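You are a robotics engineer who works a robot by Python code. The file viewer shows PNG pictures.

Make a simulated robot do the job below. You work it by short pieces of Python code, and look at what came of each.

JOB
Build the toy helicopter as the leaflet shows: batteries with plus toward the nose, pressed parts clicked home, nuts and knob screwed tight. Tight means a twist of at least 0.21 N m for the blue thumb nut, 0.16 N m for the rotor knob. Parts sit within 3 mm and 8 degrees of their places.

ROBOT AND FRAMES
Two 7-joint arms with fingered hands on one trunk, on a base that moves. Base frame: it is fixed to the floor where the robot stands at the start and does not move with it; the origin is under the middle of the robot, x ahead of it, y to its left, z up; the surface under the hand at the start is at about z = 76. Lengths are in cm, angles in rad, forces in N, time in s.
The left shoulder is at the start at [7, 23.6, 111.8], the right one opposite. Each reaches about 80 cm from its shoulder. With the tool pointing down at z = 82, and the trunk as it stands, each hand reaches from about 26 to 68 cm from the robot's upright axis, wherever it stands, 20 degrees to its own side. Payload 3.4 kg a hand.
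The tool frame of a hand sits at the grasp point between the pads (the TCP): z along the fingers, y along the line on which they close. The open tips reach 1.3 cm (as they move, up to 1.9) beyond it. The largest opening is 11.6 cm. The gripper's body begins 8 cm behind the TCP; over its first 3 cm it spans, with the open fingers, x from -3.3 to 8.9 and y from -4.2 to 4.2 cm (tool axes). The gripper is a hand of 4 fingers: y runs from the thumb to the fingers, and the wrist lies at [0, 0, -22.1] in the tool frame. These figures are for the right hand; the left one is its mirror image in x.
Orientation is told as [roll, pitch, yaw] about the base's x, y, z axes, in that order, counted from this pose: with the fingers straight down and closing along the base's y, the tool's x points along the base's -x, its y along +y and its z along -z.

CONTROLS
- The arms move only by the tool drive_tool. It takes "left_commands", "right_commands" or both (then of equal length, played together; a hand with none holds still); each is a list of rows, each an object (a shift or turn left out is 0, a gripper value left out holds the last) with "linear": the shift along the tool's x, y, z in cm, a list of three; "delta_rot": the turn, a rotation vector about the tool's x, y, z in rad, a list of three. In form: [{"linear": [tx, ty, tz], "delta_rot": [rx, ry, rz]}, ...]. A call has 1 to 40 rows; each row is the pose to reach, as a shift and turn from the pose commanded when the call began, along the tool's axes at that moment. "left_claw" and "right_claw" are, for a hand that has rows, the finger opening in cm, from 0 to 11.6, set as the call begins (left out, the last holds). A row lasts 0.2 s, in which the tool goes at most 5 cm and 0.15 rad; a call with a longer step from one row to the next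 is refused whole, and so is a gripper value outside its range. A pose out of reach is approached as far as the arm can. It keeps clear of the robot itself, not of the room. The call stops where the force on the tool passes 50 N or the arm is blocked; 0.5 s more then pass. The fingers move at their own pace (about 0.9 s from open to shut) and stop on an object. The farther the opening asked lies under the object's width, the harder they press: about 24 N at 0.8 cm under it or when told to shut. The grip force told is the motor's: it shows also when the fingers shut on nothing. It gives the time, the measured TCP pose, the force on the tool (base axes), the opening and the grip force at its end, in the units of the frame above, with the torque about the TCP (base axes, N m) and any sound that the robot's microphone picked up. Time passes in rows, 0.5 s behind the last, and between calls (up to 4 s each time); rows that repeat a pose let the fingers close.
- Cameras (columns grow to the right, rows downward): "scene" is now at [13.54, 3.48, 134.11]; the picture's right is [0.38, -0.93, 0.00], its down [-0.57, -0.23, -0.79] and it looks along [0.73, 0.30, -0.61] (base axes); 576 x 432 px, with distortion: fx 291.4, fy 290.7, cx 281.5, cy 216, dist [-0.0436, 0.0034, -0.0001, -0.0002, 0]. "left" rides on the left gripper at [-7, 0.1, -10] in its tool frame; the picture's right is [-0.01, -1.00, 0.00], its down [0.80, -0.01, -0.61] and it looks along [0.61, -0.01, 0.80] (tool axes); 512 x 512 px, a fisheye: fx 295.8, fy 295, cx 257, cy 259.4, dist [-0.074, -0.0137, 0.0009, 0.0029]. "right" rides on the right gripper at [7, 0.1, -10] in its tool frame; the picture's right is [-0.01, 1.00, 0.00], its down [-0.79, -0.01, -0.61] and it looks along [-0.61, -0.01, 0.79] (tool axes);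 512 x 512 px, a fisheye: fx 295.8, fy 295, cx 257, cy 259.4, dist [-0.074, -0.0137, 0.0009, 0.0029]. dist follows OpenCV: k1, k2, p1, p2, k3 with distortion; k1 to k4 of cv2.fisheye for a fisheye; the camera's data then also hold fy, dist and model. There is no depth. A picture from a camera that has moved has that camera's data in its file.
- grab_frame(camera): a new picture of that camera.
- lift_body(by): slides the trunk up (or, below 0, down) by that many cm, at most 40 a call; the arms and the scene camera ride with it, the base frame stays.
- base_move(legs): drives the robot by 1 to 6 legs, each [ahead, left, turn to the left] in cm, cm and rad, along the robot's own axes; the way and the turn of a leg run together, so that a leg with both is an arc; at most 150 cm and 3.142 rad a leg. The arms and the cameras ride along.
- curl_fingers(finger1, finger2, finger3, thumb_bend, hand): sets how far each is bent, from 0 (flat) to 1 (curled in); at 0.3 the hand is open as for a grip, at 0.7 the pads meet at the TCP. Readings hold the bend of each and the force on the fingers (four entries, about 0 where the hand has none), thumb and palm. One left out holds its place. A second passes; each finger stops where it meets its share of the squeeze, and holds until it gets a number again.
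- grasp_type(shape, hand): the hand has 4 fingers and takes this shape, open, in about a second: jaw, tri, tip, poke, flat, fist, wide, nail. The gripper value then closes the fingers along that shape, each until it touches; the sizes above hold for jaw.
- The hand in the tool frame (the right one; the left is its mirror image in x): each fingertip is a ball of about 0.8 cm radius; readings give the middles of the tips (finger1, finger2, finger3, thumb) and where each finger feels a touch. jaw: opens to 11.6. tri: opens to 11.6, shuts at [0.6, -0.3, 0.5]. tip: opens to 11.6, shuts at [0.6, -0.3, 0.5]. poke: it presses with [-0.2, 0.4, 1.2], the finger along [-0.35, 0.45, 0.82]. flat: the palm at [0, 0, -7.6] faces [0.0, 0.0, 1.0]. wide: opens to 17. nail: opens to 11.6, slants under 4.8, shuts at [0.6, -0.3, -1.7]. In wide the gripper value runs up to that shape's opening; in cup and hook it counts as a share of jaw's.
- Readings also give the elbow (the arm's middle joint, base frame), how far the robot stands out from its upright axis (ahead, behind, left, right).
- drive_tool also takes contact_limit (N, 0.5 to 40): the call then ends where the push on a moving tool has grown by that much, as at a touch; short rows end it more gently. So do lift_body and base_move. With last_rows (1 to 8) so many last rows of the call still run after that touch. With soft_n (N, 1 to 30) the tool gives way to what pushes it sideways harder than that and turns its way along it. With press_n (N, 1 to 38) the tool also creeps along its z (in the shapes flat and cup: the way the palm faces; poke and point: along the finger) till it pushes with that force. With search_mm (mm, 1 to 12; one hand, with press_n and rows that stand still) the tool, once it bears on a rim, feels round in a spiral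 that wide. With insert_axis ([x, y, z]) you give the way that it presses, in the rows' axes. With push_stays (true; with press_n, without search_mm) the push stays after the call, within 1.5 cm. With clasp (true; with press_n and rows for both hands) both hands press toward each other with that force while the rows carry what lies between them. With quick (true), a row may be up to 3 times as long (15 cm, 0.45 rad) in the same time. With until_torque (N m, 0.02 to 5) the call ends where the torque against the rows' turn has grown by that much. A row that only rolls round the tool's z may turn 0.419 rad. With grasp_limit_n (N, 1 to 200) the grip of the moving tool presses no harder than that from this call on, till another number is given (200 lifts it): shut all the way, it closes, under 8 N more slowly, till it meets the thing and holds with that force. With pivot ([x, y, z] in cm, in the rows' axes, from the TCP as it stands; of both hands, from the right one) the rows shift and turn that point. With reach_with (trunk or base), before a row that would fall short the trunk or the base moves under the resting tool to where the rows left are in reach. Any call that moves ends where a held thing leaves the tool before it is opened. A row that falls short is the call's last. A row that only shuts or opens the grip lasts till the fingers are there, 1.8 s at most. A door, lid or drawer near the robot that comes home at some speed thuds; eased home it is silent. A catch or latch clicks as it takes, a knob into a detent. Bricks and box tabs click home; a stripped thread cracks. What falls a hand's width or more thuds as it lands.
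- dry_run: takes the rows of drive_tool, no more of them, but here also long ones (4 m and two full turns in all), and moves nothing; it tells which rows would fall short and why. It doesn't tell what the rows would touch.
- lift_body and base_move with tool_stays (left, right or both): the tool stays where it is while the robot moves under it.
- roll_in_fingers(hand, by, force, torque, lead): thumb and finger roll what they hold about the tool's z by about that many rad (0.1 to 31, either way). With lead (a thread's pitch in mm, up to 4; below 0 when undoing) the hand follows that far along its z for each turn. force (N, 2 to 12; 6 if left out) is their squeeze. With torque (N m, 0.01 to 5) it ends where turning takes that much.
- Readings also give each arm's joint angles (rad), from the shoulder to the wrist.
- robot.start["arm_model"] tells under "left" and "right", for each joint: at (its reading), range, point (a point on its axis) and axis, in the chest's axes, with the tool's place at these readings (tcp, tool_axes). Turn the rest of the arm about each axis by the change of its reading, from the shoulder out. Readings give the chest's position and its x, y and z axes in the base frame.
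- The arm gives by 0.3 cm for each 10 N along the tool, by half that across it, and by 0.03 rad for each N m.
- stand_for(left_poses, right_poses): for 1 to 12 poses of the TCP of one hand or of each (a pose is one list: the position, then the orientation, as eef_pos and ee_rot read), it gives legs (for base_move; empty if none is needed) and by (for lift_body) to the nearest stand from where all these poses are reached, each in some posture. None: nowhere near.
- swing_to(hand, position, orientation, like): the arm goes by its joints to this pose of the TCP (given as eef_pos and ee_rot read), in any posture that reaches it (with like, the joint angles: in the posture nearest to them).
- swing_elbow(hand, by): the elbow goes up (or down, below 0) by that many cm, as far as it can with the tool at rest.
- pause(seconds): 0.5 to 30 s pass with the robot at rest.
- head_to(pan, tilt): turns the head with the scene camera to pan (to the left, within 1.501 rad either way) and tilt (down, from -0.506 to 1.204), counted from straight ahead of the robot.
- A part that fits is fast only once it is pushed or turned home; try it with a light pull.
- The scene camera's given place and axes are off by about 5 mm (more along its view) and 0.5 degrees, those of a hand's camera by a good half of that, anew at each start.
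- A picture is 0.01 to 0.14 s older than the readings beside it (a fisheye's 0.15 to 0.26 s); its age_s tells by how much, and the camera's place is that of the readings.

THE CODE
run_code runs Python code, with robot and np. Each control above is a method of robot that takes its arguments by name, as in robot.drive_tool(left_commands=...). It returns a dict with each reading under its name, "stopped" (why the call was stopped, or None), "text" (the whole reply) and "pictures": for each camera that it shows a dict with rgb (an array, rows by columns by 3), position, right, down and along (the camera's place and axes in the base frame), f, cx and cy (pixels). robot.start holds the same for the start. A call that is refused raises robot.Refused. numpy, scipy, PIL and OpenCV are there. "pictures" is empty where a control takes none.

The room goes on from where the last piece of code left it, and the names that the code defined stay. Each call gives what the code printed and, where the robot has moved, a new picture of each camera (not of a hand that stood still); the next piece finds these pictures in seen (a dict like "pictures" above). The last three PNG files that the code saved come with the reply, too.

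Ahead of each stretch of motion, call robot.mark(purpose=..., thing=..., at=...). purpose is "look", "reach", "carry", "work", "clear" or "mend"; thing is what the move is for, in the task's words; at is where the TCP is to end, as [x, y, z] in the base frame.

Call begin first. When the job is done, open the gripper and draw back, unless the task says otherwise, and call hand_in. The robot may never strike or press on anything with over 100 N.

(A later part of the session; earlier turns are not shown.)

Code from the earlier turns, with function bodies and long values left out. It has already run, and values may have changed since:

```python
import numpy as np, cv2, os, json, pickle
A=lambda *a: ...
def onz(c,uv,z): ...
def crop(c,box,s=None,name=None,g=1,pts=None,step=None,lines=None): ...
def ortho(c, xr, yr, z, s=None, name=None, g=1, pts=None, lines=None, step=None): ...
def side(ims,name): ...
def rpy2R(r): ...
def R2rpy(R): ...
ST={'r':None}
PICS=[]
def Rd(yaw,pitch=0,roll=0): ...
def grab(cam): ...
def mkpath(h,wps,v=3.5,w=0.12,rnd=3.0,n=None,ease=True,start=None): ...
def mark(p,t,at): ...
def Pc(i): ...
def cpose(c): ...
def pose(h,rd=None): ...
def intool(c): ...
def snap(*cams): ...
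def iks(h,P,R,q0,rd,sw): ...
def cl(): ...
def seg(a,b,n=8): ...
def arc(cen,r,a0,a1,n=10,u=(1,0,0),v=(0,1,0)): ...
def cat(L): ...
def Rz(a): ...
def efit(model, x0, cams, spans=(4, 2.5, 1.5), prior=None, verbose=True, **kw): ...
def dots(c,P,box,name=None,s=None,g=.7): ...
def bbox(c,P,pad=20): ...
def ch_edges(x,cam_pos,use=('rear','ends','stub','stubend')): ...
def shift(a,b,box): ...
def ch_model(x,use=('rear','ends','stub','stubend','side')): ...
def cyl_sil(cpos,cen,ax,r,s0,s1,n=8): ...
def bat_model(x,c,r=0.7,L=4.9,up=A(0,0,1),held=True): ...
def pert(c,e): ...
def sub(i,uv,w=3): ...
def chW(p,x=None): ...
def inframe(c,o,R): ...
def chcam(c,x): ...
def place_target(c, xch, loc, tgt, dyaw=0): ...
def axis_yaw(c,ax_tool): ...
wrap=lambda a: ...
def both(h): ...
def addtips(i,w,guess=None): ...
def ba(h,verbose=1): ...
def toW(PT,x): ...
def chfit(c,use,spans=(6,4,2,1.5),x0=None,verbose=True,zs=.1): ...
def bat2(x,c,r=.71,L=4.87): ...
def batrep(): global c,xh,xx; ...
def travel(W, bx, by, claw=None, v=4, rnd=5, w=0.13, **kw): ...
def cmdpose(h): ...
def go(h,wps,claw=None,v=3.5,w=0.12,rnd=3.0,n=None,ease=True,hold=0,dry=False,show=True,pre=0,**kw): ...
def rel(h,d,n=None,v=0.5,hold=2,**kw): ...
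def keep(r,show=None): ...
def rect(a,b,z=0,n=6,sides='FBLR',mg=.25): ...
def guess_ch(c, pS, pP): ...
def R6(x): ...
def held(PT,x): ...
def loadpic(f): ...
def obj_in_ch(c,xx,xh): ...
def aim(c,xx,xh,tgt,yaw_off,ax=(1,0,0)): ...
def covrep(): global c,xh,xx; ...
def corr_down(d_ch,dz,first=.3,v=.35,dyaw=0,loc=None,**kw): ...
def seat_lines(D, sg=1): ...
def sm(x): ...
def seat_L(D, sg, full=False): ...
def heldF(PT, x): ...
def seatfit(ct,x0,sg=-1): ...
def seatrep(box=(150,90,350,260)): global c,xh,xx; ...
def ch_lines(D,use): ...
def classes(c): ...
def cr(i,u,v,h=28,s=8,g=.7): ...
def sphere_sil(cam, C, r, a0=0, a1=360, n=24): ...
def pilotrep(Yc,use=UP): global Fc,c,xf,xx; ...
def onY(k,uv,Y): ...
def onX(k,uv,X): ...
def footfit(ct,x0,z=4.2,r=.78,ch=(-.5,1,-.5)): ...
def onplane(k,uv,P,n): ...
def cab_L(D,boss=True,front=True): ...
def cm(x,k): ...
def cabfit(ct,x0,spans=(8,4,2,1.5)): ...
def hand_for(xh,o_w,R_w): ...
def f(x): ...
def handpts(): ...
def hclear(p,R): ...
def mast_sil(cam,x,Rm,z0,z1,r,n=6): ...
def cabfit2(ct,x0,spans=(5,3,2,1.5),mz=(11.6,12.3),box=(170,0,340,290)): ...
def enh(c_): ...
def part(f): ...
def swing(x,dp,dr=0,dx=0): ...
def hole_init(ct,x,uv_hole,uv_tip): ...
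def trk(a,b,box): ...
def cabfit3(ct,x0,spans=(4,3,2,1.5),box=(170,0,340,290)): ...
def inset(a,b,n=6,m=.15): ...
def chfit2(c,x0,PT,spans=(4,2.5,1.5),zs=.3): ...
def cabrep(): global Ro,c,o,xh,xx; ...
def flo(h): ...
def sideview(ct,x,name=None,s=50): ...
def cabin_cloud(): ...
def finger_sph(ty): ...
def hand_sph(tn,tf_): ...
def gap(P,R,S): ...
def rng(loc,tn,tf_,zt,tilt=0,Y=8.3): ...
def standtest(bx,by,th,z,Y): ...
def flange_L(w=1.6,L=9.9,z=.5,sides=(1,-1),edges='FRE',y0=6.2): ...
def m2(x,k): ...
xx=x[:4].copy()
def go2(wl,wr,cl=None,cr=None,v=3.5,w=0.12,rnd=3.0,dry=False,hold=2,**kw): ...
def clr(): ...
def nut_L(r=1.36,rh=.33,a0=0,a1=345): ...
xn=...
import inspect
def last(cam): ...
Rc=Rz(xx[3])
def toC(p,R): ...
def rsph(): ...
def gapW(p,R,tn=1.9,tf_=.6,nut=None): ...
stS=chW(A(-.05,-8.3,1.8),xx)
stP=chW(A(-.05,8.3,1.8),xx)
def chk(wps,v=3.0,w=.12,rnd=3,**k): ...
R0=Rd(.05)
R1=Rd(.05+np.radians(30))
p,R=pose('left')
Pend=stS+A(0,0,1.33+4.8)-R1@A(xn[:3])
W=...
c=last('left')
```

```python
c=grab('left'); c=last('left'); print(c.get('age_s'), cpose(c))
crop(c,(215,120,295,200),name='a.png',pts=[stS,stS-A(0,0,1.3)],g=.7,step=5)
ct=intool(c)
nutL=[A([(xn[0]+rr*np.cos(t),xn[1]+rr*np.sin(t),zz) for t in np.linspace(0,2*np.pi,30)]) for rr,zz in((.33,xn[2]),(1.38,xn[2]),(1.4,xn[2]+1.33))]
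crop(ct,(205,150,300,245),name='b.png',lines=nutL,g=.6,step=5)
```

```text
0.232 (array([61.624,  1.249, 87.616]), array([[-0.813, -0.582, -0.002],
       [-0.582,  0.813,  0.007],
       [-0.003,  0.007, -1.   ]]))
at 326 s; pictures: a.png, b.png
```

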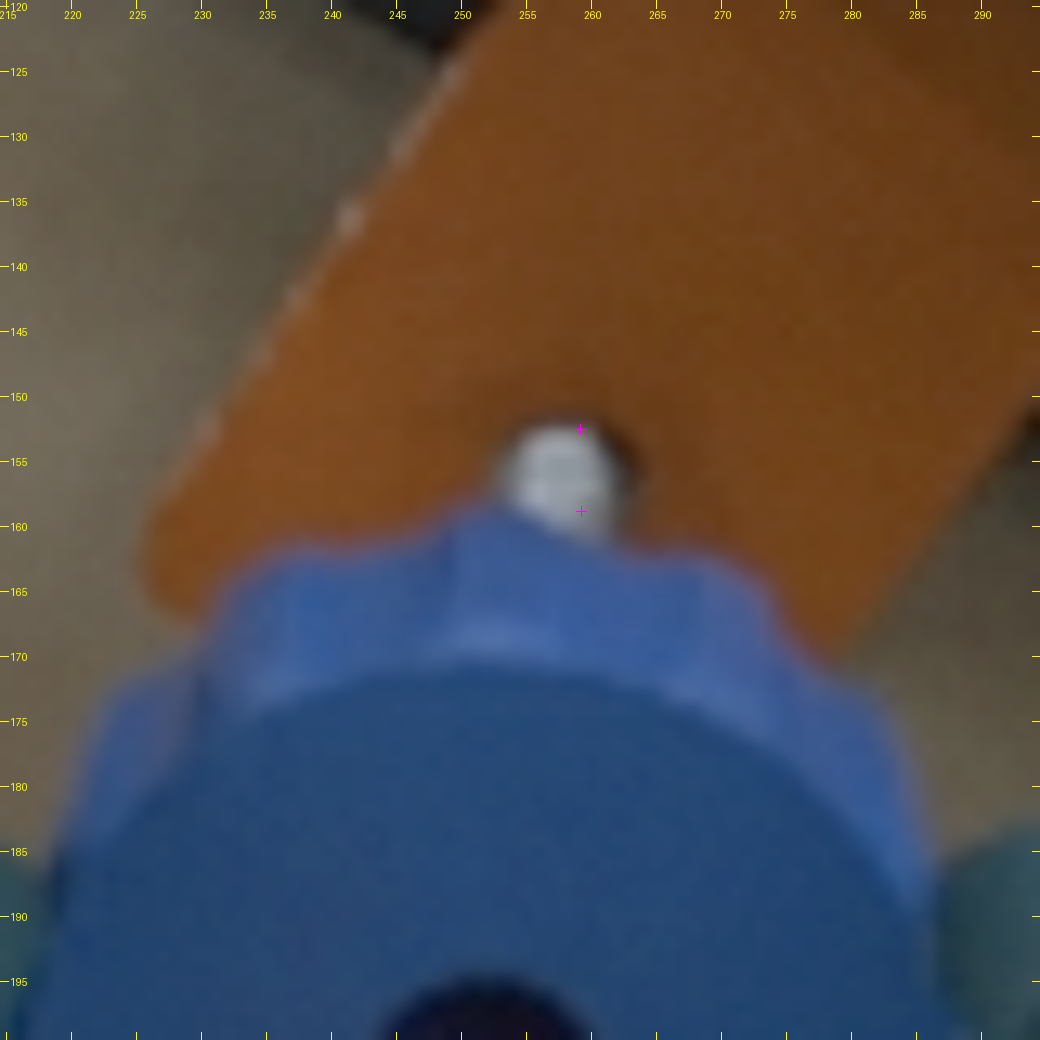

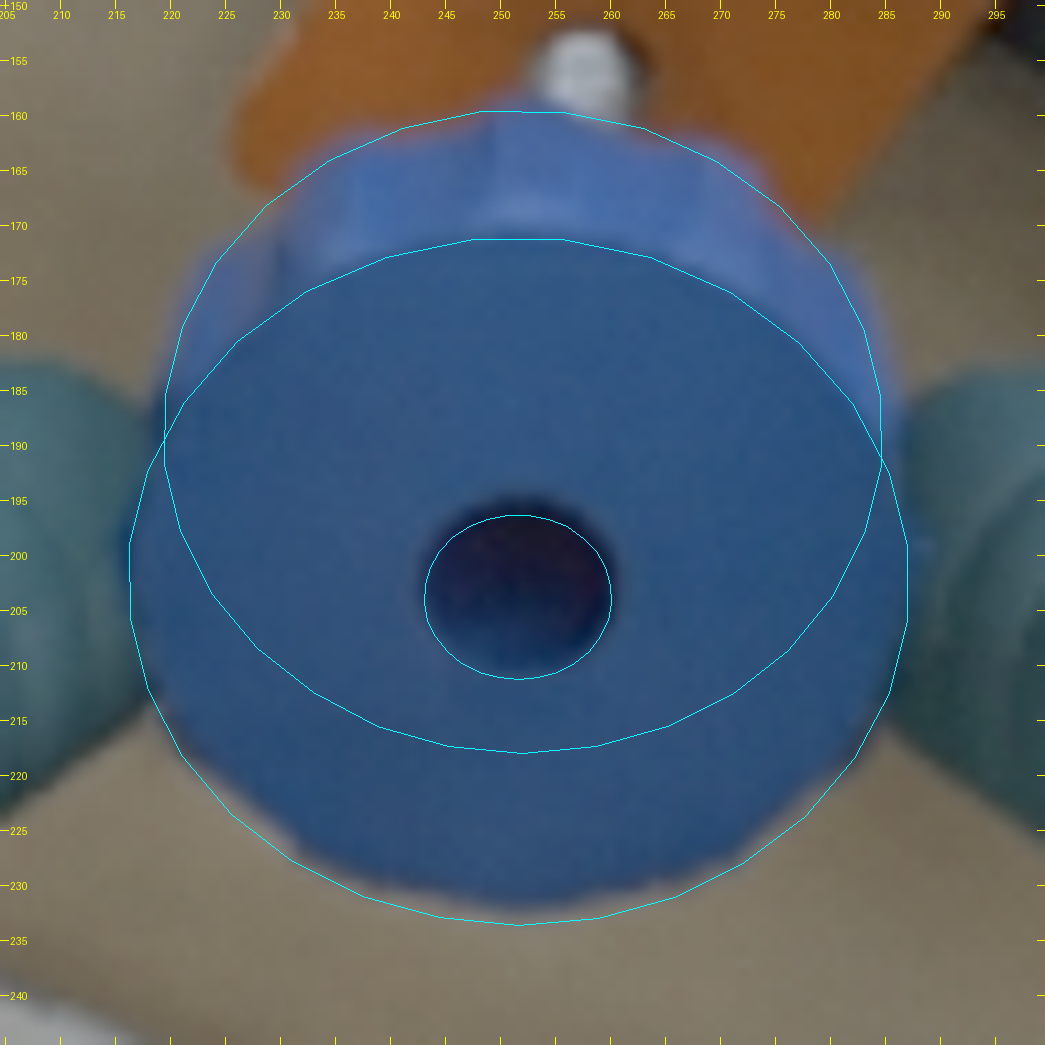

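```python
for i in range(155,len(PICS)):
    if PICS[i]['cam']=='left':
        c=Pc(i); p_,R_=cpose(c); print(i,p_,R2rpy(R_),R_[0],PICS[i]['position'],PICS[i]['right'],PICS[i]['along'])
print(pose('left'),R2rpy(pose('left')[1])); print(R1,R2rpy(R1)); print(ST['r']['left_ee_rot'],ST['r']['left_eef_pos'],ST['r']['time_s'],ST['r']['left_joint angles'])
```

```text
155 [83.108  2.687 81.668] [-0.003  0.005  0.002] [-0.999 -0.051 -0.005] [90.03  3.09 91.53] [ 0.061 -0.998  0.003] [-0.61  -0.039 -0.791]
157 [61.624  1.249 87.616] [ 0.007 -0.002  0.571] [-0.813 -0.582 -0.002] [67.23  5.2  97.53] [ 0.589 -0.808 -0.007] [-0.492 -0.352 -0.796]
159 [61.624  1.249 87.616] [ 0.007 -0.002  0.571] [-0.813 -0.582 -0.002] [67.23  5.2  97.53] [ 0.589 -0.808 -0.007] [-0.492 -0.352 -0.796]
(array([61.624,  1.249, 87.616]), array([[-0.813, -0.582, -0.002],
       [-0.582,  0.813,  0.007],
       [-0.003,  0.007, -1.   ]])) [ 0.007 -0.002  0.571]
[[-0.812 -0.584  0.   ]
 [-0.584  0.812  0.   ]
 [ 0.     0.    -1.   ]] [0.    0.    0.574]
[0.007, 0.0, 0.62] [61.58, 1.02, 87.73] 326.0 [0.843, 0.656, -1.454, 1.986, -2.231, 1.499, 0.522]
at 326 s; pictures: none, as the robot has not moved
```

```python
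R0=np.diag([-1.,1,-1]); print(R2rpy(pose('left')[1]), Rd(0))
import types
used={}
def names(co):
    s=set(co.co_names)
    for k in co.co_consts:
        if isinstance(k,types.CodeType): s|=names(k)
    return s
for k,f in list(globals().items()):
    if isinstance(f,types.FunctionType) and f.__globals__ is globals():
        for nm in names(f.__code__):
            if nm in globals() and not isinstance(globals()[nm],(types.FunctionType,types.ModuleType,type)): used.setdefault(nm,[]).append(k)
print({k:v[:4] for k,v in used.items()})
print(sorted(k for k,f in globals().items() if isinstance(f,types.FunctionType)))
```

```text
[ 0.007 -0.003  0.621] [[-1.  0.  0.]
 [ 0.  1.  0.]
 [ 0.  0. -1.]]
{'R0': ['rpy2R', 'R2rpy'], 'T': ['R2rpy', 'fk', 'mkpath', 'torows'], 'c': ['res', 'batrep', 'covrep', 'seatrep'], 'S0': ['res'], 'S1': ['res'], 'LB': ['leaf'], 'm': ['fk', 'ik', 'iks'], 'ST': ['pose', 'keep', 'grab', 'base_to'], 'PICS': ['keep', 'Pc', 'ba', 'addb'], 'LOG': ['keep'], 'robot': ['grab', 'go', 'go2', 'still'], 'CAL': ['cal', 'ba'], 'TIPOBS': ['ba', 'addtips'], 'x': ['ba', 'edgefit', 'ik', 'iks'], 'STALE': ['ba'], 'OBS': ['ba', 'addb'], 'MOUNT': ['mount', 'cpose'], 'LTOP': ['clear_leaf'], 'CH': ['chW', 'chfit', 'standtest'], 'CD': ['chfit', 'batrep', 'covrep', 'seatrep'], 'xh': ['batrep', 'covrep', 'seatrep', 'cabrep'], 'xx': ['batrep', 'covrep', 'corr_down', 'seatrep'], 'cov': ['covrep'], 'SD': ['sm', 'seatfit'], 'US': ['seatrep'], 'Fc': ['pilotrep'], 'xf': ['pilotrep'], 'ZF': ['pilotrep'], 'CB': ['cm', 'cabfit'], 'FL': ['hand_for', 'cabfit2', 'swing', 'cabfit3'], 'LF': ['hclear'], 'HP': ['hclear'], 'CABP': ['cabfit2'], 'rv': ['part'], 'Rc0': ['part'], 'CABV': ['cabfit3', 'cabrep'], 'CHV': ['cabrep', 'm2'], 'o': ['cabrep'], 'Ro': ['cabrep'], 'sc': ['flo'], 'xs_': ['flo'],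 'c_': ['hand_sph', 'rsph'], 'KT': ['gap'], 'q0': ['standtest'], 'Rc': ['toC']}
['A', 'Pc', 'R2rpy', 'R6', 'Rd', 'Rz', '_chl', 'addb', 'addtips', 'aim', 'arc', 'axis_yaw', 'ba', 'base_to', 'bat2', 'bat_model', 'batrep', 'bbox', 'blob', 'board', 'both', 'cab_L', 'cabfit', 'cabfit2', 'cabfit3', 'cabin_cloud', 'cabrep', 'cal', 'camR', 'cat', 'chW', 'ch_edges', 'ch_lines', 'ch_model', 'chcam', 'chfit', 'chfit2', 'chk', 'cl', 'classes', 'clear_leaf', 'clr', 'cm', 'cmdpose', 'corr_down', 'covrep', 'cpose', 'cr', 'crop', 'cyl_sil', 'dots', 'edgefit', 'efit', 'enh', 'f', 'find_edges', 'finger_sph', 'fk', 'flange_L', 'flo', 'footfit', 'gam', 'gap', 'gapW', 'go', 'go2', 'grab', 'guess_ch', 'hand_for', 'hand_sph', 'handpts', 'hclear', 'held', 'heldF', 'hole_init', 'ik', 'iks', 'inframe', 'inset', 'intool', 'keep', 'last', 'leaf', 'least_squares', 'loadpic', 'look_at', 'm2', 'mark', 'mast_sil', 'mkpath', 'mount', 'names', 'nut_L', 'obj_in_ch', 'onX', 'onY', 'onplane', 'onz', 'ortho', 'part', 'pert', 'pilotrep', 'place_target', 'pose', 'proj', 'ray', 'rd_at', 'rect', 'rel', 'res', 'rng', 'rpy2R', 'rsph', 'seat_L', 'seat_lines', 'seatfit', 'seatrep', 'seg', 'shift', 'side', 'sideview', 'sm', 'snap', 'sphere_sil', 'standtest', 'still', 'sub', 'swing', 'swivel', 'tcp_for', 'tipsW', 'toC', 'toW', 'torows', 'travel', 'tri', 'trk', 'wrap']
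at 326 s; pictures: none, as the robot has not moved
```

```python
c=last('left')
def circ(cx,cy,z,r,n=24): return A([(cx+r*np.cos(t),cy+r*np.sin(t),z) for t in np.linspace(0,2*np.pi,n)])
def ovl(c,x,box,name='a.png',s=-1,g=.6):
    L=[A([(1.6,s*5,.5),(1.6,s*9.9,.5),(-1.6,s*9.9,.5),(-1.6,s*5,.5)]),circ(0,s*8.3,.5,.3),circ(0,s*8.3,1.8,.3)]
    L=[A([chW(q,x) for q in l]) for l in L]
    return crop(c,box,name=name,lines=L,g=g,step=5)
ovl(c,xx,(215,90,320,185))
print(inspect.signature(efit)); print(flange_L(sides=(-1,))[0].shape if isinstance(flange_L(sides=(-1,)),tuple) else type(flange_L(sides=(-1,))))
```

```text
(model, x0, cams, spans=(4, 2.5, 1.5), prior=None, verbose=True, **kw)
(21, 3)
at 326 s; pictures: a.png
```

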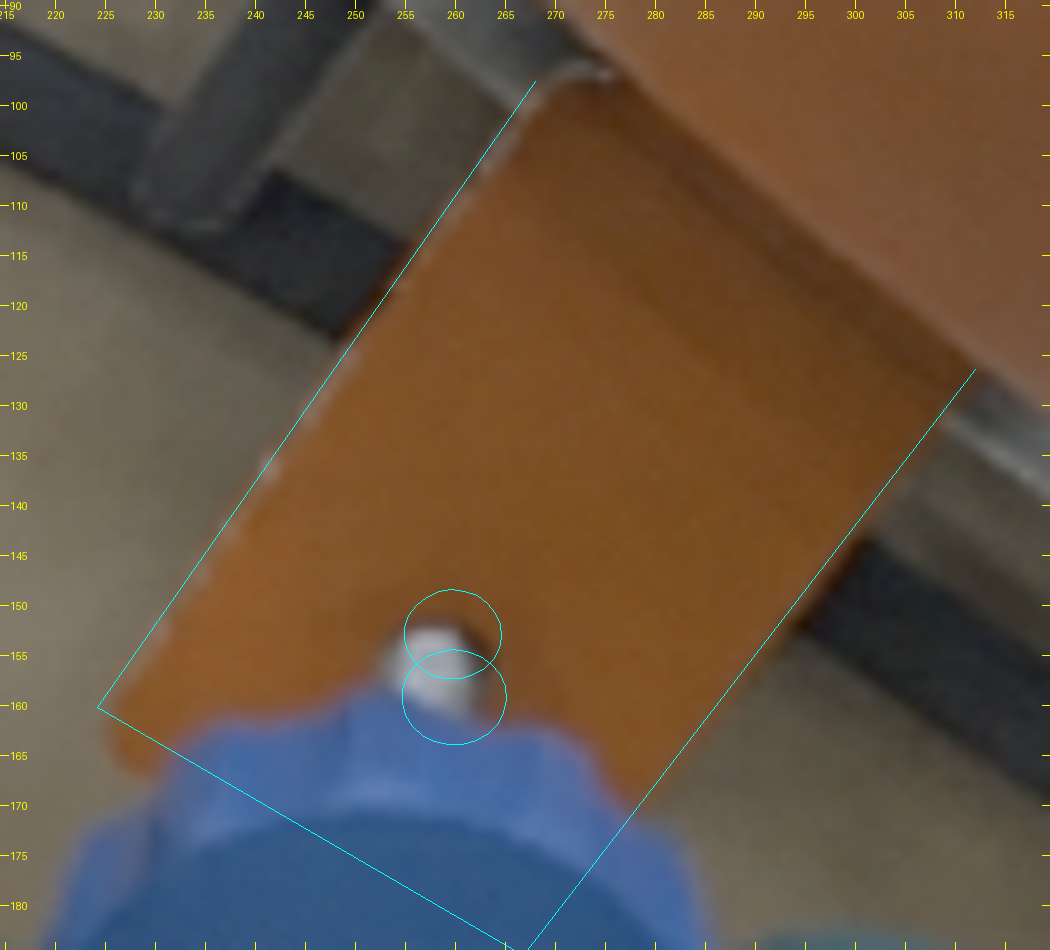

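```python
c=last('left'); p,R=cpose(c)
sb=onz(c,(257.7,157.0),80.08); print('stud base',sb, R.T@(sb-p))
ct=intool(c); xn=onplane(ct,(251.8,202.6),A(0,0,.158),A(0,0,1)) if False else onz(ct,(251.8,202.6),.158); print('xn',xn)
RS1=Rd(.62); STUD=A(sb[0],sb[1],81.38)
T0=STUD+A(0,0,1.33)-RS1@xn; print(T0,p)
mark('carry','blue thumb nut onto the starboard stud',T0)
r=go('left',[(T0+A(0,0,2.2),RS1),(T0+A(0,0,.7),RS1)],v=1.2,rnd=1,hold=2)
snap('left'); c=last('left'); print(cpose(c)[0]-T0)
ovl(c,xx,(195,100,325,230))
```

```text
stud base [62.889  2.006 80.08 ] [-1.449 -0.174  7.539]
xn [-1.94   0.098  0.158]
[61.367  0.799 82.868] [61.624  1.249 87.616]
t 327.5 | base [25.82, -3.38, -0.15] chest z 129.36 
  left [61.25, 0.55, 83.6] [-0.003, 0.002, 0.622] F [0.2, -0.4, 0.1] T [0.01, 0.02, 0.0] w 1.35 gf 5.8 ff [5.6, 0.0, 0.0, 0.0, 5.6, 0.0] tip
    tips [[-1.92, 2.01, 0.43], [1.9, 0.74, 0.43], [1.87, -0.49, 0.38], [-1.87, -1.87, 0.49]] q [0.789, 0.611, -1.497, 1.878, -2.3, 1.407, 0.504] elb [55.4, 29.65, 112.79]
  > left_mean force: [0.55, 0.06, -0.05]
  > left_touch: [[-1.84, 1.39, 0.57], -, -, [-1.9, -1.13, 0.48]]
  > right_touch: [[1.72, 4.14, 0.57], [-1.87, 5.05, 0.51], [-1.89, -5.3, 0.42], [1.74, -4.32, 0.49]]
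pic left 160 pose [61.274  0.556 83.64 ] [-0.003  0.002  0.622]
[-0.093 -0.243  0.772]
at 328 s; pictures: scene, left, a.png
```

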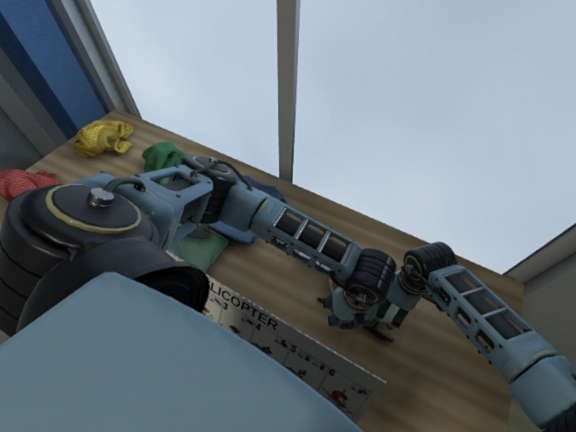

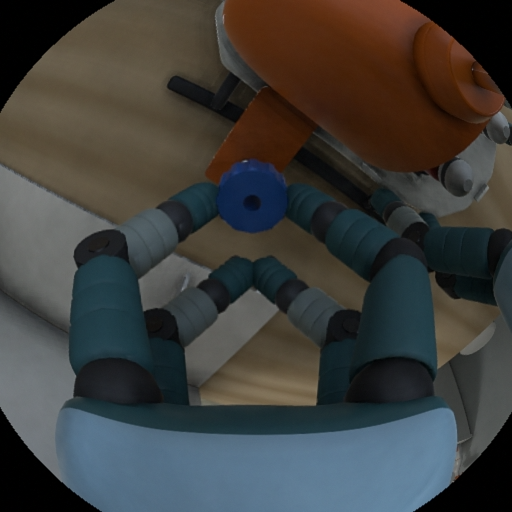

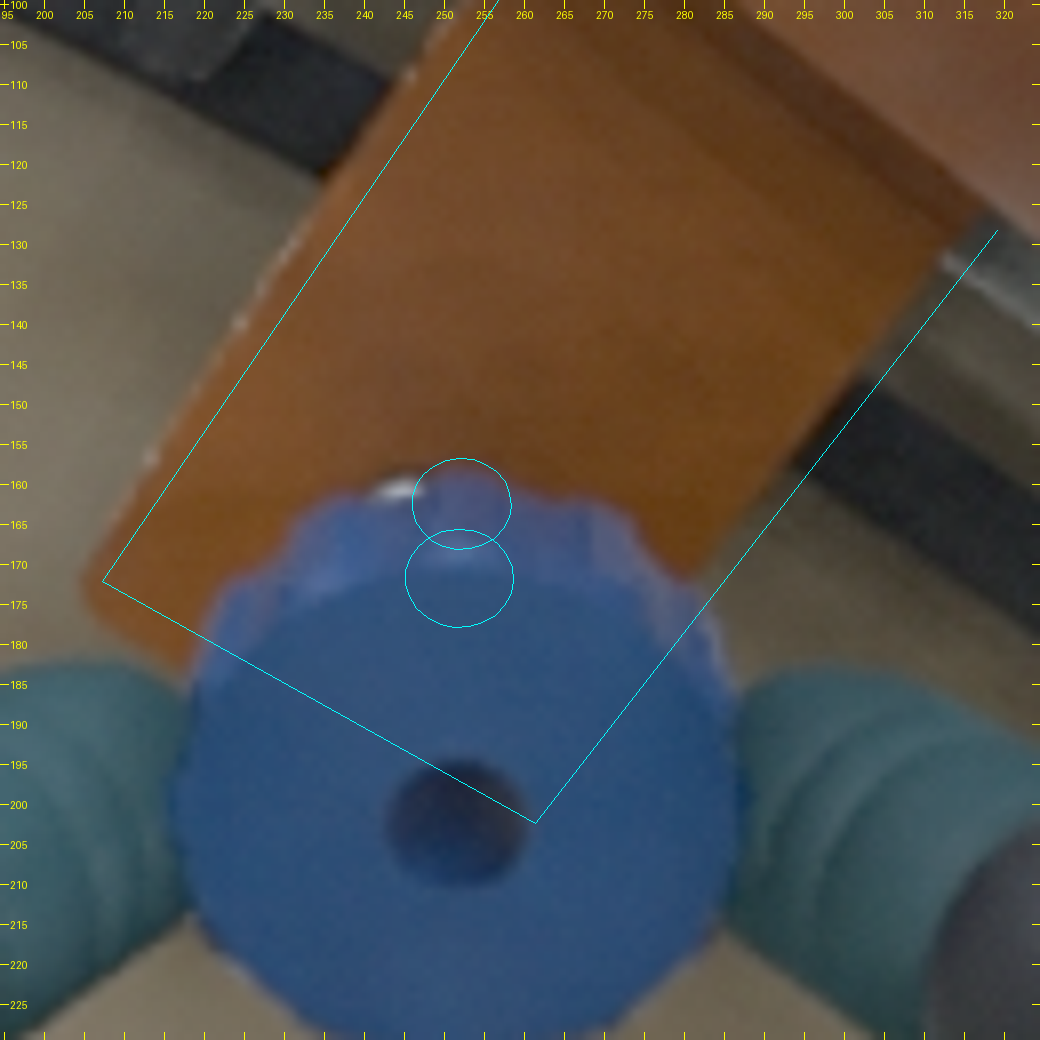

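```python
c=last('left'); p,R=cpose(c)
sb2=onz(c,(245.7,165.2),80.08); print(sb2, R.T@(sb2-p), xn)
x1=chfit2(c,xx,flange_L(sides=(-1,),edges='FR',y0=5.3),spans=(6,3,2),zs=.05); print(x1)
print(chW(A(0,-8.3,.5),x1))
nb=p+R@(xn+A(0,0,1.33)); print('nut bottom',nb)
```

```text
[62.887  2.234 80.08 ] [-2.297  0.436  3.553] [-1.94   0.098  0.158]
fit [71.458  2.688 79.59  -1.512] sd [0.999 0.087 0.048 0.009] n 16 med 0.27
[71.458  2.688 79.59  -1.512]
[63.172  2.204 80.09 ]
nut bottom [62.794  1.759 82.147]
at 328 s; pictures: none, as the robot has not moved
```

```python
p,R=pose('left')
tg=p+A(.08,.33,-.45)
r=go('left',[(tg,RS1)],v=.3,rnd=0,ease=False,hold=2)
snap('left'); c=last('left'); p,R=cpose(c)
x1=chfit2(c,x1,flange_L(sides=(-1,),edges='FR',y0=5.3),spans=(6,3,2),zs=.05)
print('stud by flange',chW(A(0,-8.3,.5),x1),'nut bottom',p+R@(xn+A(0,0,1.33)))
ovl(c,x1,(195,100,325,230))
```

```text
t 328.6 | base [25.82, -3.38, -0.15] chest z 129.36 
  left [61.25, 0.86, 83.2] [-0.003, 0.002, 0.622] F [-0.6, -0.5, 0.1] T [0.01, 0.03, -0.04] w 1.35 gf 5.6 ff [5.5, 0.0, 0.0, 0.0, 5.6, 0.0] tip
    tips [[-1.92, 2.01, 0.43], [1.9, 0.74, 0.43], [1.87, -0.49, 0.38], [-1.87, -1.87, 0.49]] q [0.782, 0.618, -1.503, 1.871, -2.307, 1.393, 0.497] elb [55.21, 29.94, 112.45]
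  > left_mean force: [-0.09, 0.09, -0.2]
  > left_touch: [[-1.79, 1.41, 0.51], -, -, [-1.89, -1.16, 0.41]]
  > right_touch: [[1.67, 4.18, 0.5], [-1.91, 5.06, 0.48], [-1.92, -5.33, 0.4], [1.68, -4.37, 0.48]]
pic left 161 pose [61.222  0.766 83.161] [-0.002  0.003  0.622]
fit [71.462  2.618 79.805 -1.505] sd [0.998 0.088 0.087 0.008] n 15 med 0.24
stud by flange [63.18   2.071 80.305] nut bottom [62.74   1.971 81.668]
at 329 s; pictures: scene, left, a.png
```

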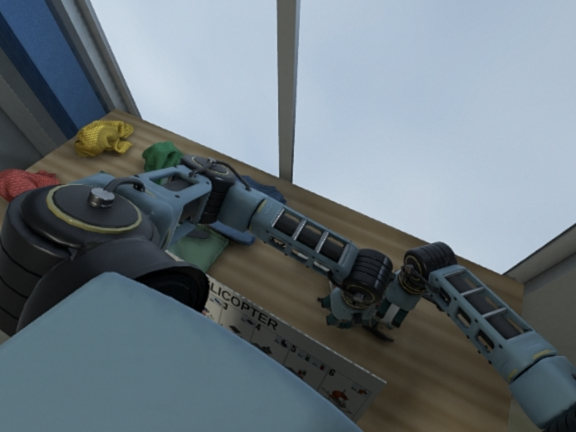

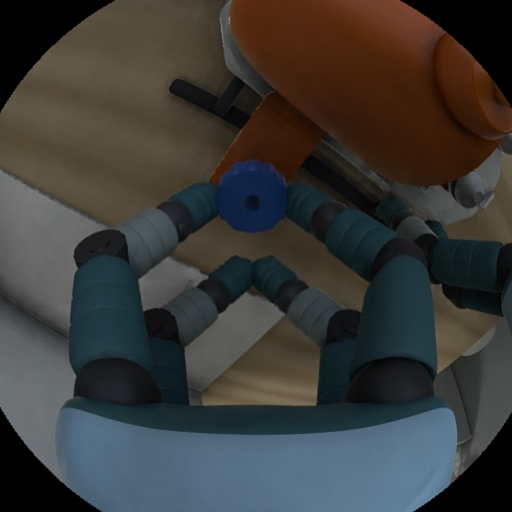

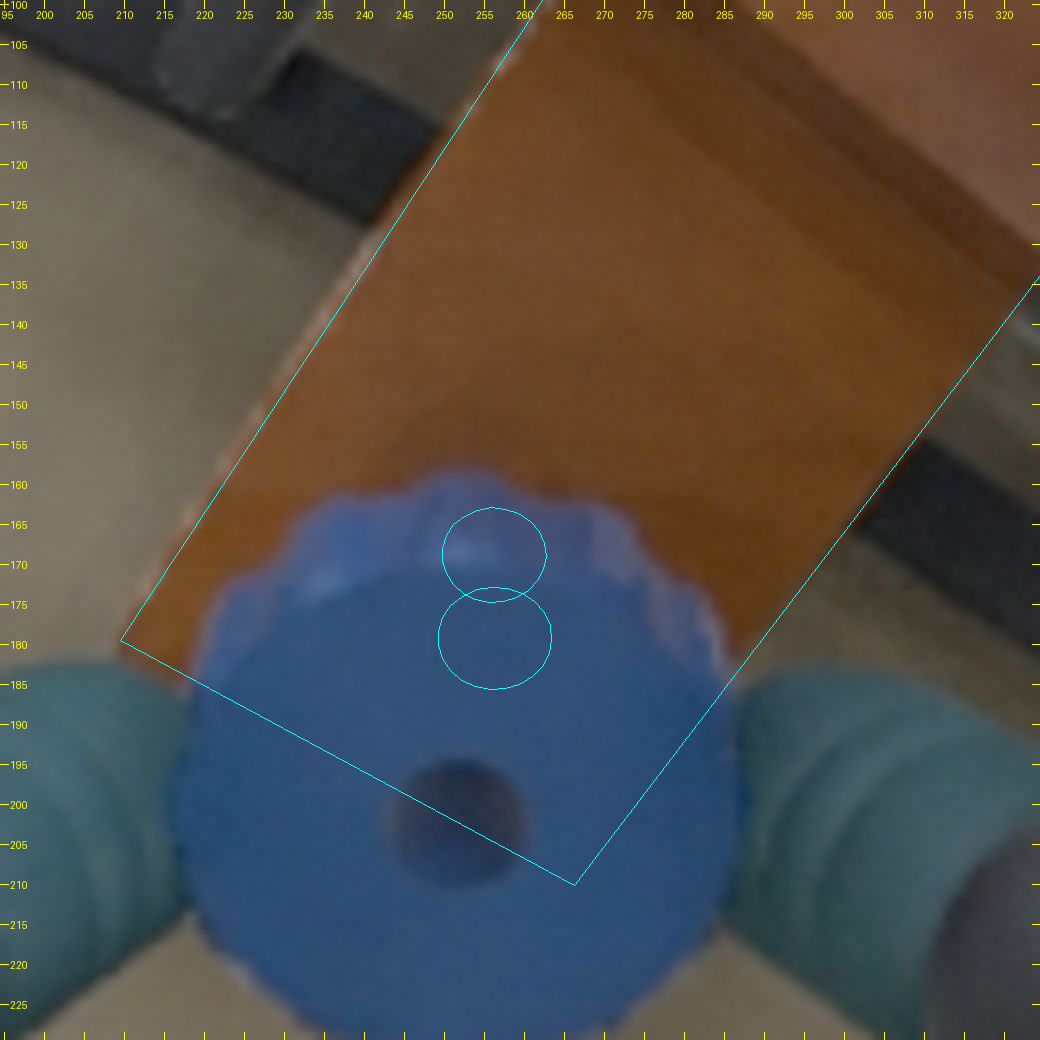

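```python
ims=[]
for i in (159,160,161):
    c=Pc(i); p,R=cpose(c); nb=p+R@(xn+A(0,0,1.33))
    ims.append(ortho(c,(60.5,66.5),(-0.5,5),80.08,s=75,g=.6,pts=[A(nb[0],nb[1],80.08)],step=1))
side(ims,'a.png')
```

```text
at 329 s; pictures: a.png
```

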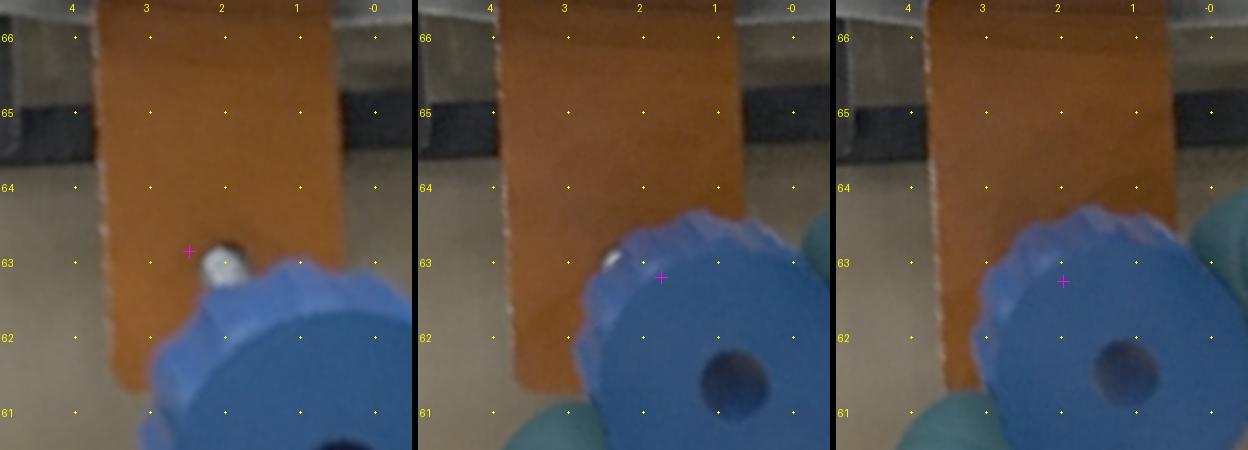

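```python
p,R=pose('left')
tg=p+A(.17,.08,0)
r=go('left',[(tg+A(0,0,-.1),RS1),(tg+A(0,0,-1.3),RS1)],v=.2,rnd=0,ease=False,hold=1,contact_limit=2.5)
snap('left'); c=last('left'); p,R=cpose(c); nb=p+R@(xn+A(0,0,1.33)); print(nb)
side([ortho(c,(60.5,66.5),(-0.5,5),80.08,s=90,g=.6,pts=[A(nb[0],nb[1],80.08)],step=1),crop(c,(205,150,300,245),s=6,g=.6)],'a.png')
```

```text
t 330.4 | base [25.82, -3.38, -0.15] chest z 129.36 | STOP: stopped in row 6 (left hand): the force on the tool changed by as much as was asked; the commanded pose now li
  left [61.46, 0.82, 82.57] [-0.003, 0.002, 0.622] F [1.0, 1.3, 0.3] T [0.04, 0.0, 0.0] w 1.25 gf 7.0 ff [7.1, 0.1, 0.1, 0.1, 7.0, 0.1] tip
    tips [[-1.92, 2.01, 0.43], [1.84, 0.5, 0.4], [1.87, -0.49, 0.38], [-1.81, -1.7, 0.46]] q [0.778, 0.613, -1.504, 1.852, -2.311, 1.379, 0.489] elb [55.47, 29.91, 112.76]
  > left_touch: [[-1.81, 1.41, 0.51], -, -, [-1.87, -1.23, 0.55]]
  > right_touch: [[1.69, 4.26, 0.51], [-1.95, 5.13, 0.45], [-1.92, -5.32, 0.5], [1.71, -4.41, 0.48]]
pic left 162 pose [61.577  0.903 82.717] [-0.001  0.002  0.621]
[63.096  2.109 81.225]
at 330 s; pictures: scene, left, a.png
```

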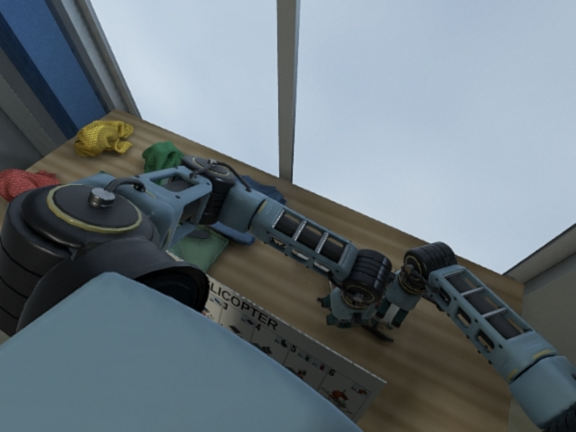

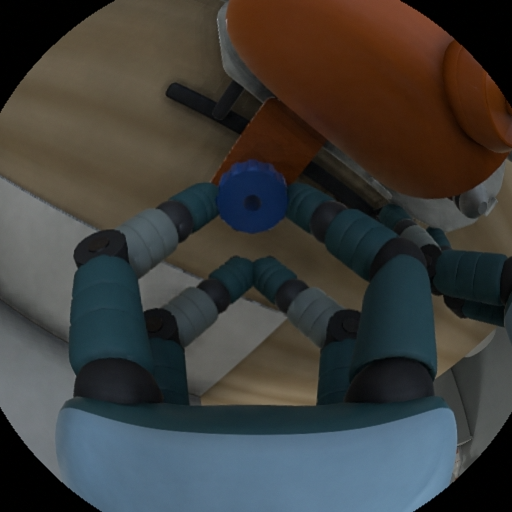

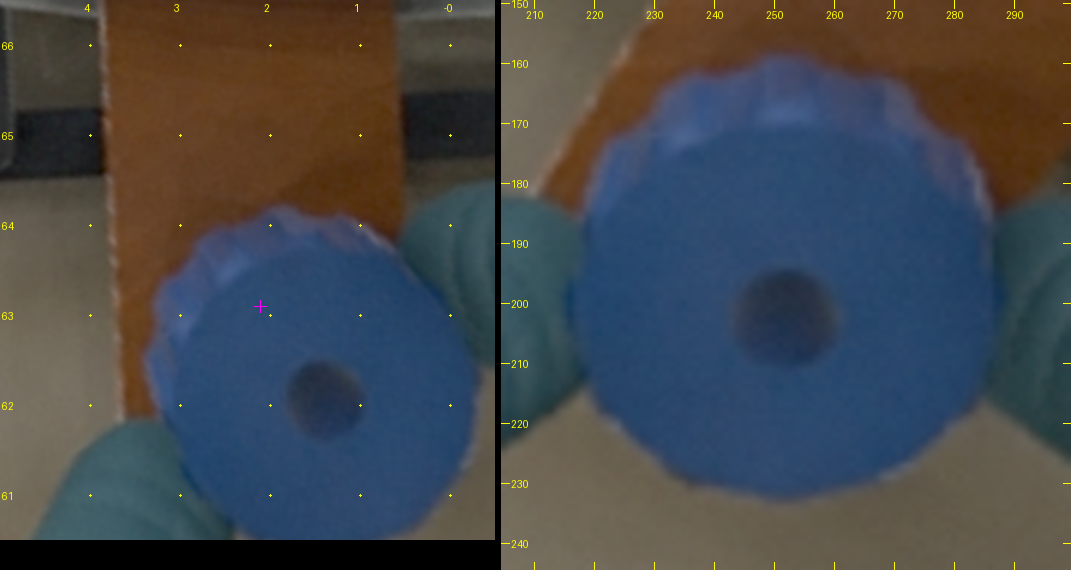

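```python
def axT(h,loc):
    r=ST['r']; p,R=A(r[h+'_eef_pos']),rpy2R(r[h+'_ee_rot']); F=A(r.get(h+'_mean force',r[h+'_force'])); T_=A(r[h+'_wrist_torque'])
    return (T_+np.cross(-(R@A(loc))/100,F)).round(3),F
def turn(h,ang,loc,step=.15,dz=0,hold=1,claw=None,show=True,**kw):
    n=int(np.ceil(abs(ang)/step)); rows=[dict(linear=[0,0,dz*min(i,n)/n],delta_rot=[0,0,ang*min(i,n)/n]) for i in range(1,n+1+hold)]
    a={h+'_commands':rows}
    if claw is not None: a[h+'_claw']=claw
    return keep(robot.drive_tool(**a,pivot=[float(loc[0]),float(loc[1]),0.],**kw),h if show else None)
p,R=pose('left')
mark('work','screw the blue thumb nut on the starboard stud',p)
r=turn('left',1.38,xn,press_n=3,until_torque=.12)
print(axT('left',xn)); print(r['text'].split('\n')[0]); print(r['right_mean force'] if 'right_mean force' in r else r['right_force'])
snap('left'); c=last('left'); p,R=cpose(c); nb=p+R@(xn+A(0,0,1.33)); print(nb)
side([ortho(c,(60.5,66.5),(-0.5,5),80.08,s=90,g=.6,pts=[A(nb[0],nb[1],80.08)],step=1),crop(c,(205,150,300,245),s=6,g=.6)],'a.png')
```

```text
t 333.1 | base [25.82, -3.38, -0.15] chest z 129.36 
  left [61.58, 3.41, 82.49] [0.006, -0.005, -0.762] F [0.3, 1.1, 3.0] T [-0.02, -0.06, 0.02] w 1.25 gf 11.7 ff [12.1, 0.0, 0.0, 0.0, 11.9, 0.0] tip
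    tips [[-1.98, 2.02, 0.38], [1.84, 0.5, 0.4], [1.87, -0.49, 0.38], [-1.81, -1.7, 0.46]] q [0.986, 0.688, -1.749, 1.902, -2.22, 1.237, -0.81] elb [57.3, 31.28, 116.31]
  > left_touch: [[-1.77, 1.45, 0.39], -, -, [-1.94, -1.13, 0.54]]
  > right_touch: [[1.66, 4.19, 0.5], [-1.95, 5.08, 0.5], [-1.83, -5.23, 0.49], [1.69, -4.35, 0.45]]
(array([ 0.016, -0.015, -0.   ]), array([0.3, 1.1, 3. ]))
time_s: 333.1
[0.7, -0.6, 0.0]
pic left 163 pose [61.569  3.274 82.485] [ 0.006 -0.007 -0.76 ]
[63.057  2.009 81.012]
at 333 s; pictures: scene, left, a.png
```

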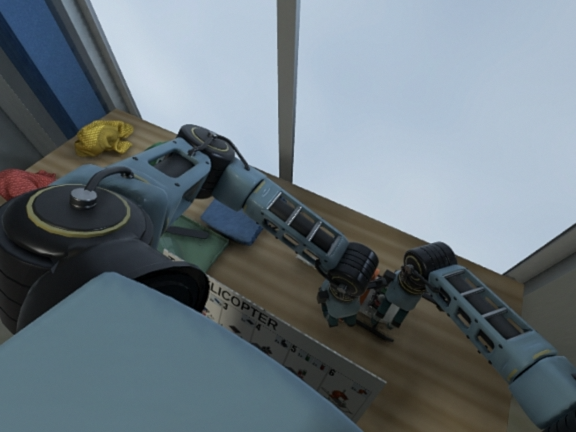

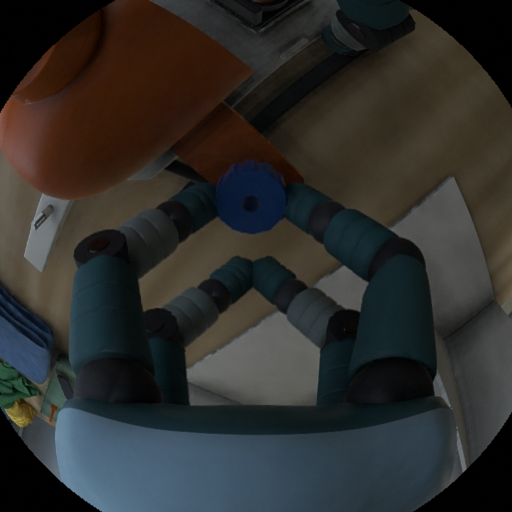

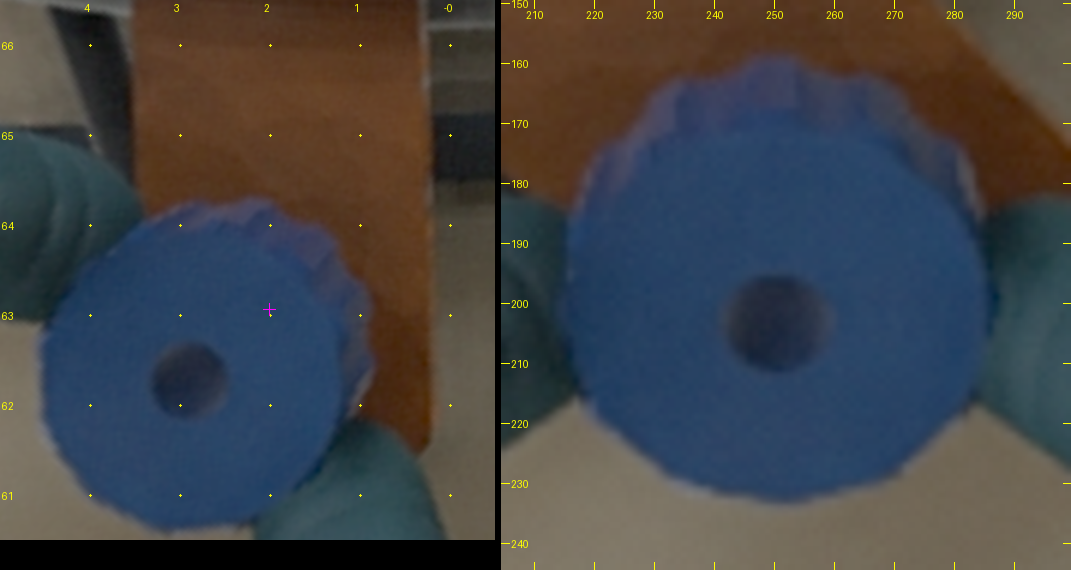

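```python
rows=[dict(linear=[0,0,-z]) for z in (.07,.14,.21,.28,.28,.28)]
r=keep(robot.drive_tool(left_commands=rows),'left')
snap('left'); c=last('left'); p,R=cpose(c); nb=p+R@(xn+A(0,0,1.33)); print(nb)
side([crop(Pc(163),(205,120,320,245),s=5,g=.6),crop(c,(205,120,320,245),s=5,g=.6)],'a.png')
```

```text
t 334.3 | base [25.82, -3.38, -0.15] chest z 129.36 
  left [61.58, 3.26, 82.73] [0.003, -0.006, -0.757] F [-0.1, 0.4, -0.9] T [0.01, 0.0, 0.0] w 1.32 gf 5.2 ff [5.7, 0.0, 0.1, 0.0, 5.5, 0.1] tip
    tips [[-1.91, 1.99, 0.51], [1.84, 0.5, 0.4], [1.87, -0.49, 0.38], [-1.82, -1.8, 0.55]] q [0.99, 0.689, -1.745, 1.906, -2.215, 1.241, -0.808] elb [57.26, 31.27, 116.46]
  > left_mean force: [-0.28, -0.45, 0.38]
  > left_touch: [[-1.82, 1.38, 0.51], -, -, [-1.9, -1.18, 0.47]]
  > right_touch: [[1.71, 4.17, 0.57], [-1.87, 5.07, 0.51], [-1.9, -5.3, 0.45], [1.69, -4.4, 0.51]]
pic left 164 pose [61.704  3.365 82.788] [ 0.005 -0.004 -0.758]
[63.189  2.104 81.308]
at 334 s; pictures: scene, a.png
```

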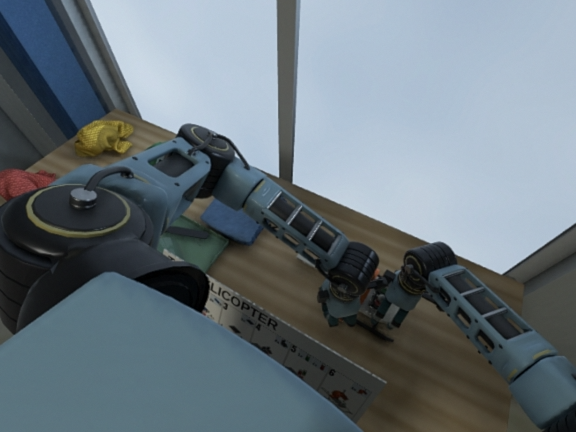

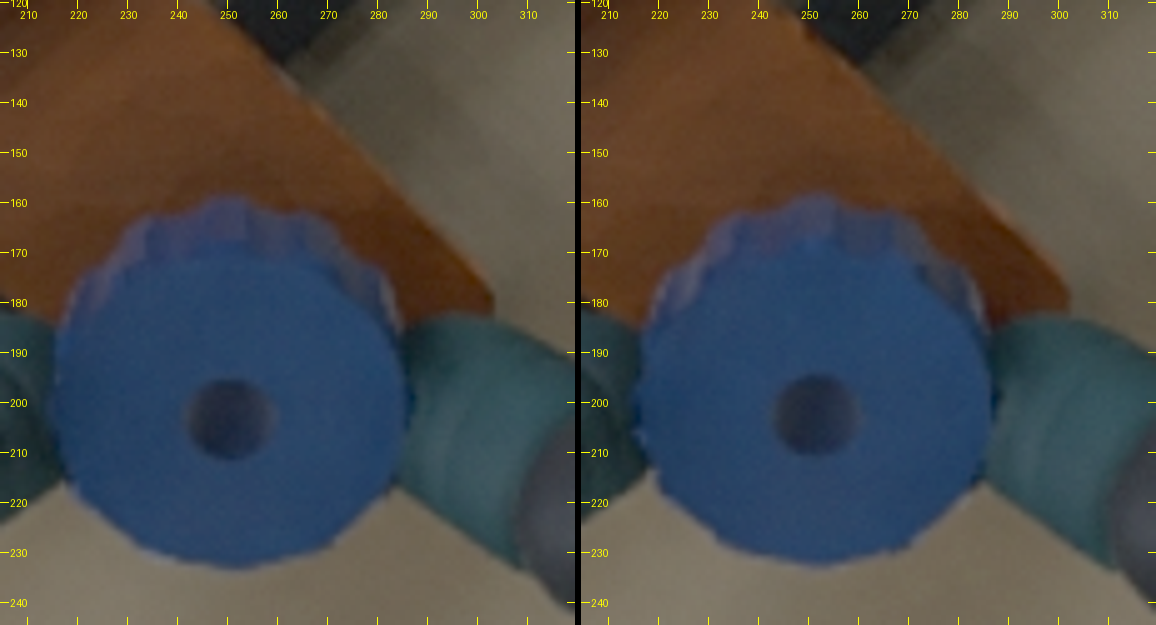

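```python
rows=[dict(linear=[0,0,-z]) for z in (.07,.14,.21,.28,.28,.28)]
r=keep(robot.drive_tool(left_commands=rows,contact_limit=2.5),'left')
snap('left'); c=last('left'); p,R=cpose(c); nb=p+R@(xn+A(0,0,1.33)); print(nb)
side([crop(Pc(164),(205,120,320,245),s=5,g=.6),crop(c,(205,120,320,245),s=5,g=.6)],'a.png')
for a,b in ((163,164),(164,165)): print(trk(Pc(a),Pc(b),(230,180,275,225)),trk(Pc(a),Pc(b),(200,85,290,140)))
```

```text
t 335.7 | base [25.82, -3.38, -0.15] chest z 129.36 
  left [61.56, 3.38, 82.94] [0.003, -0.006, -0.757] F [-1.3, -0.4, -0.3] T [-0.02, 0.02, 0.0] w 1.32 gf 5.5 ff [5.6, 0.0, 0.0, 0.0, 5.6, 0.0] tip
    tips [[-1.91, 1.99, 0.51], [1.84, 0.5, 0.4], [1.87, -0.49, 0.38], [-1.82, -1.8, 0.55]] q [0.991, 0.693, -1.745, 1.913, -2.213, 1.246, -0.808] elb [57.27, 31.4, 116.55]
  > left_mean force: [0.39, 0.37, 0.12]
  > left_touch: [[-1.77, 1.36, 0.5], -, -, [-1.88, -1.11, 0.55]]
  > right_touch: [[1.7, 4.27, 0.57], [-1.93, 5.08, 0.49], [-1.91, -5.31, 0.51], [1.69, -4.44, 0.57]]
pic left 165 pose [61.614  3.281 82.957] [ 0.003 -0.005 -0.757]
[63.101  2.018 81.48 ]
(array([ 0.96, -0.94]), 0.972) (array([-1.43,  0.61]), 0.98)
(array([-0.04,  0.16]), 0.977) (array([ 1.22, -1.16]), 0.983)
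at 336 s; pictures: scene, a.png
```

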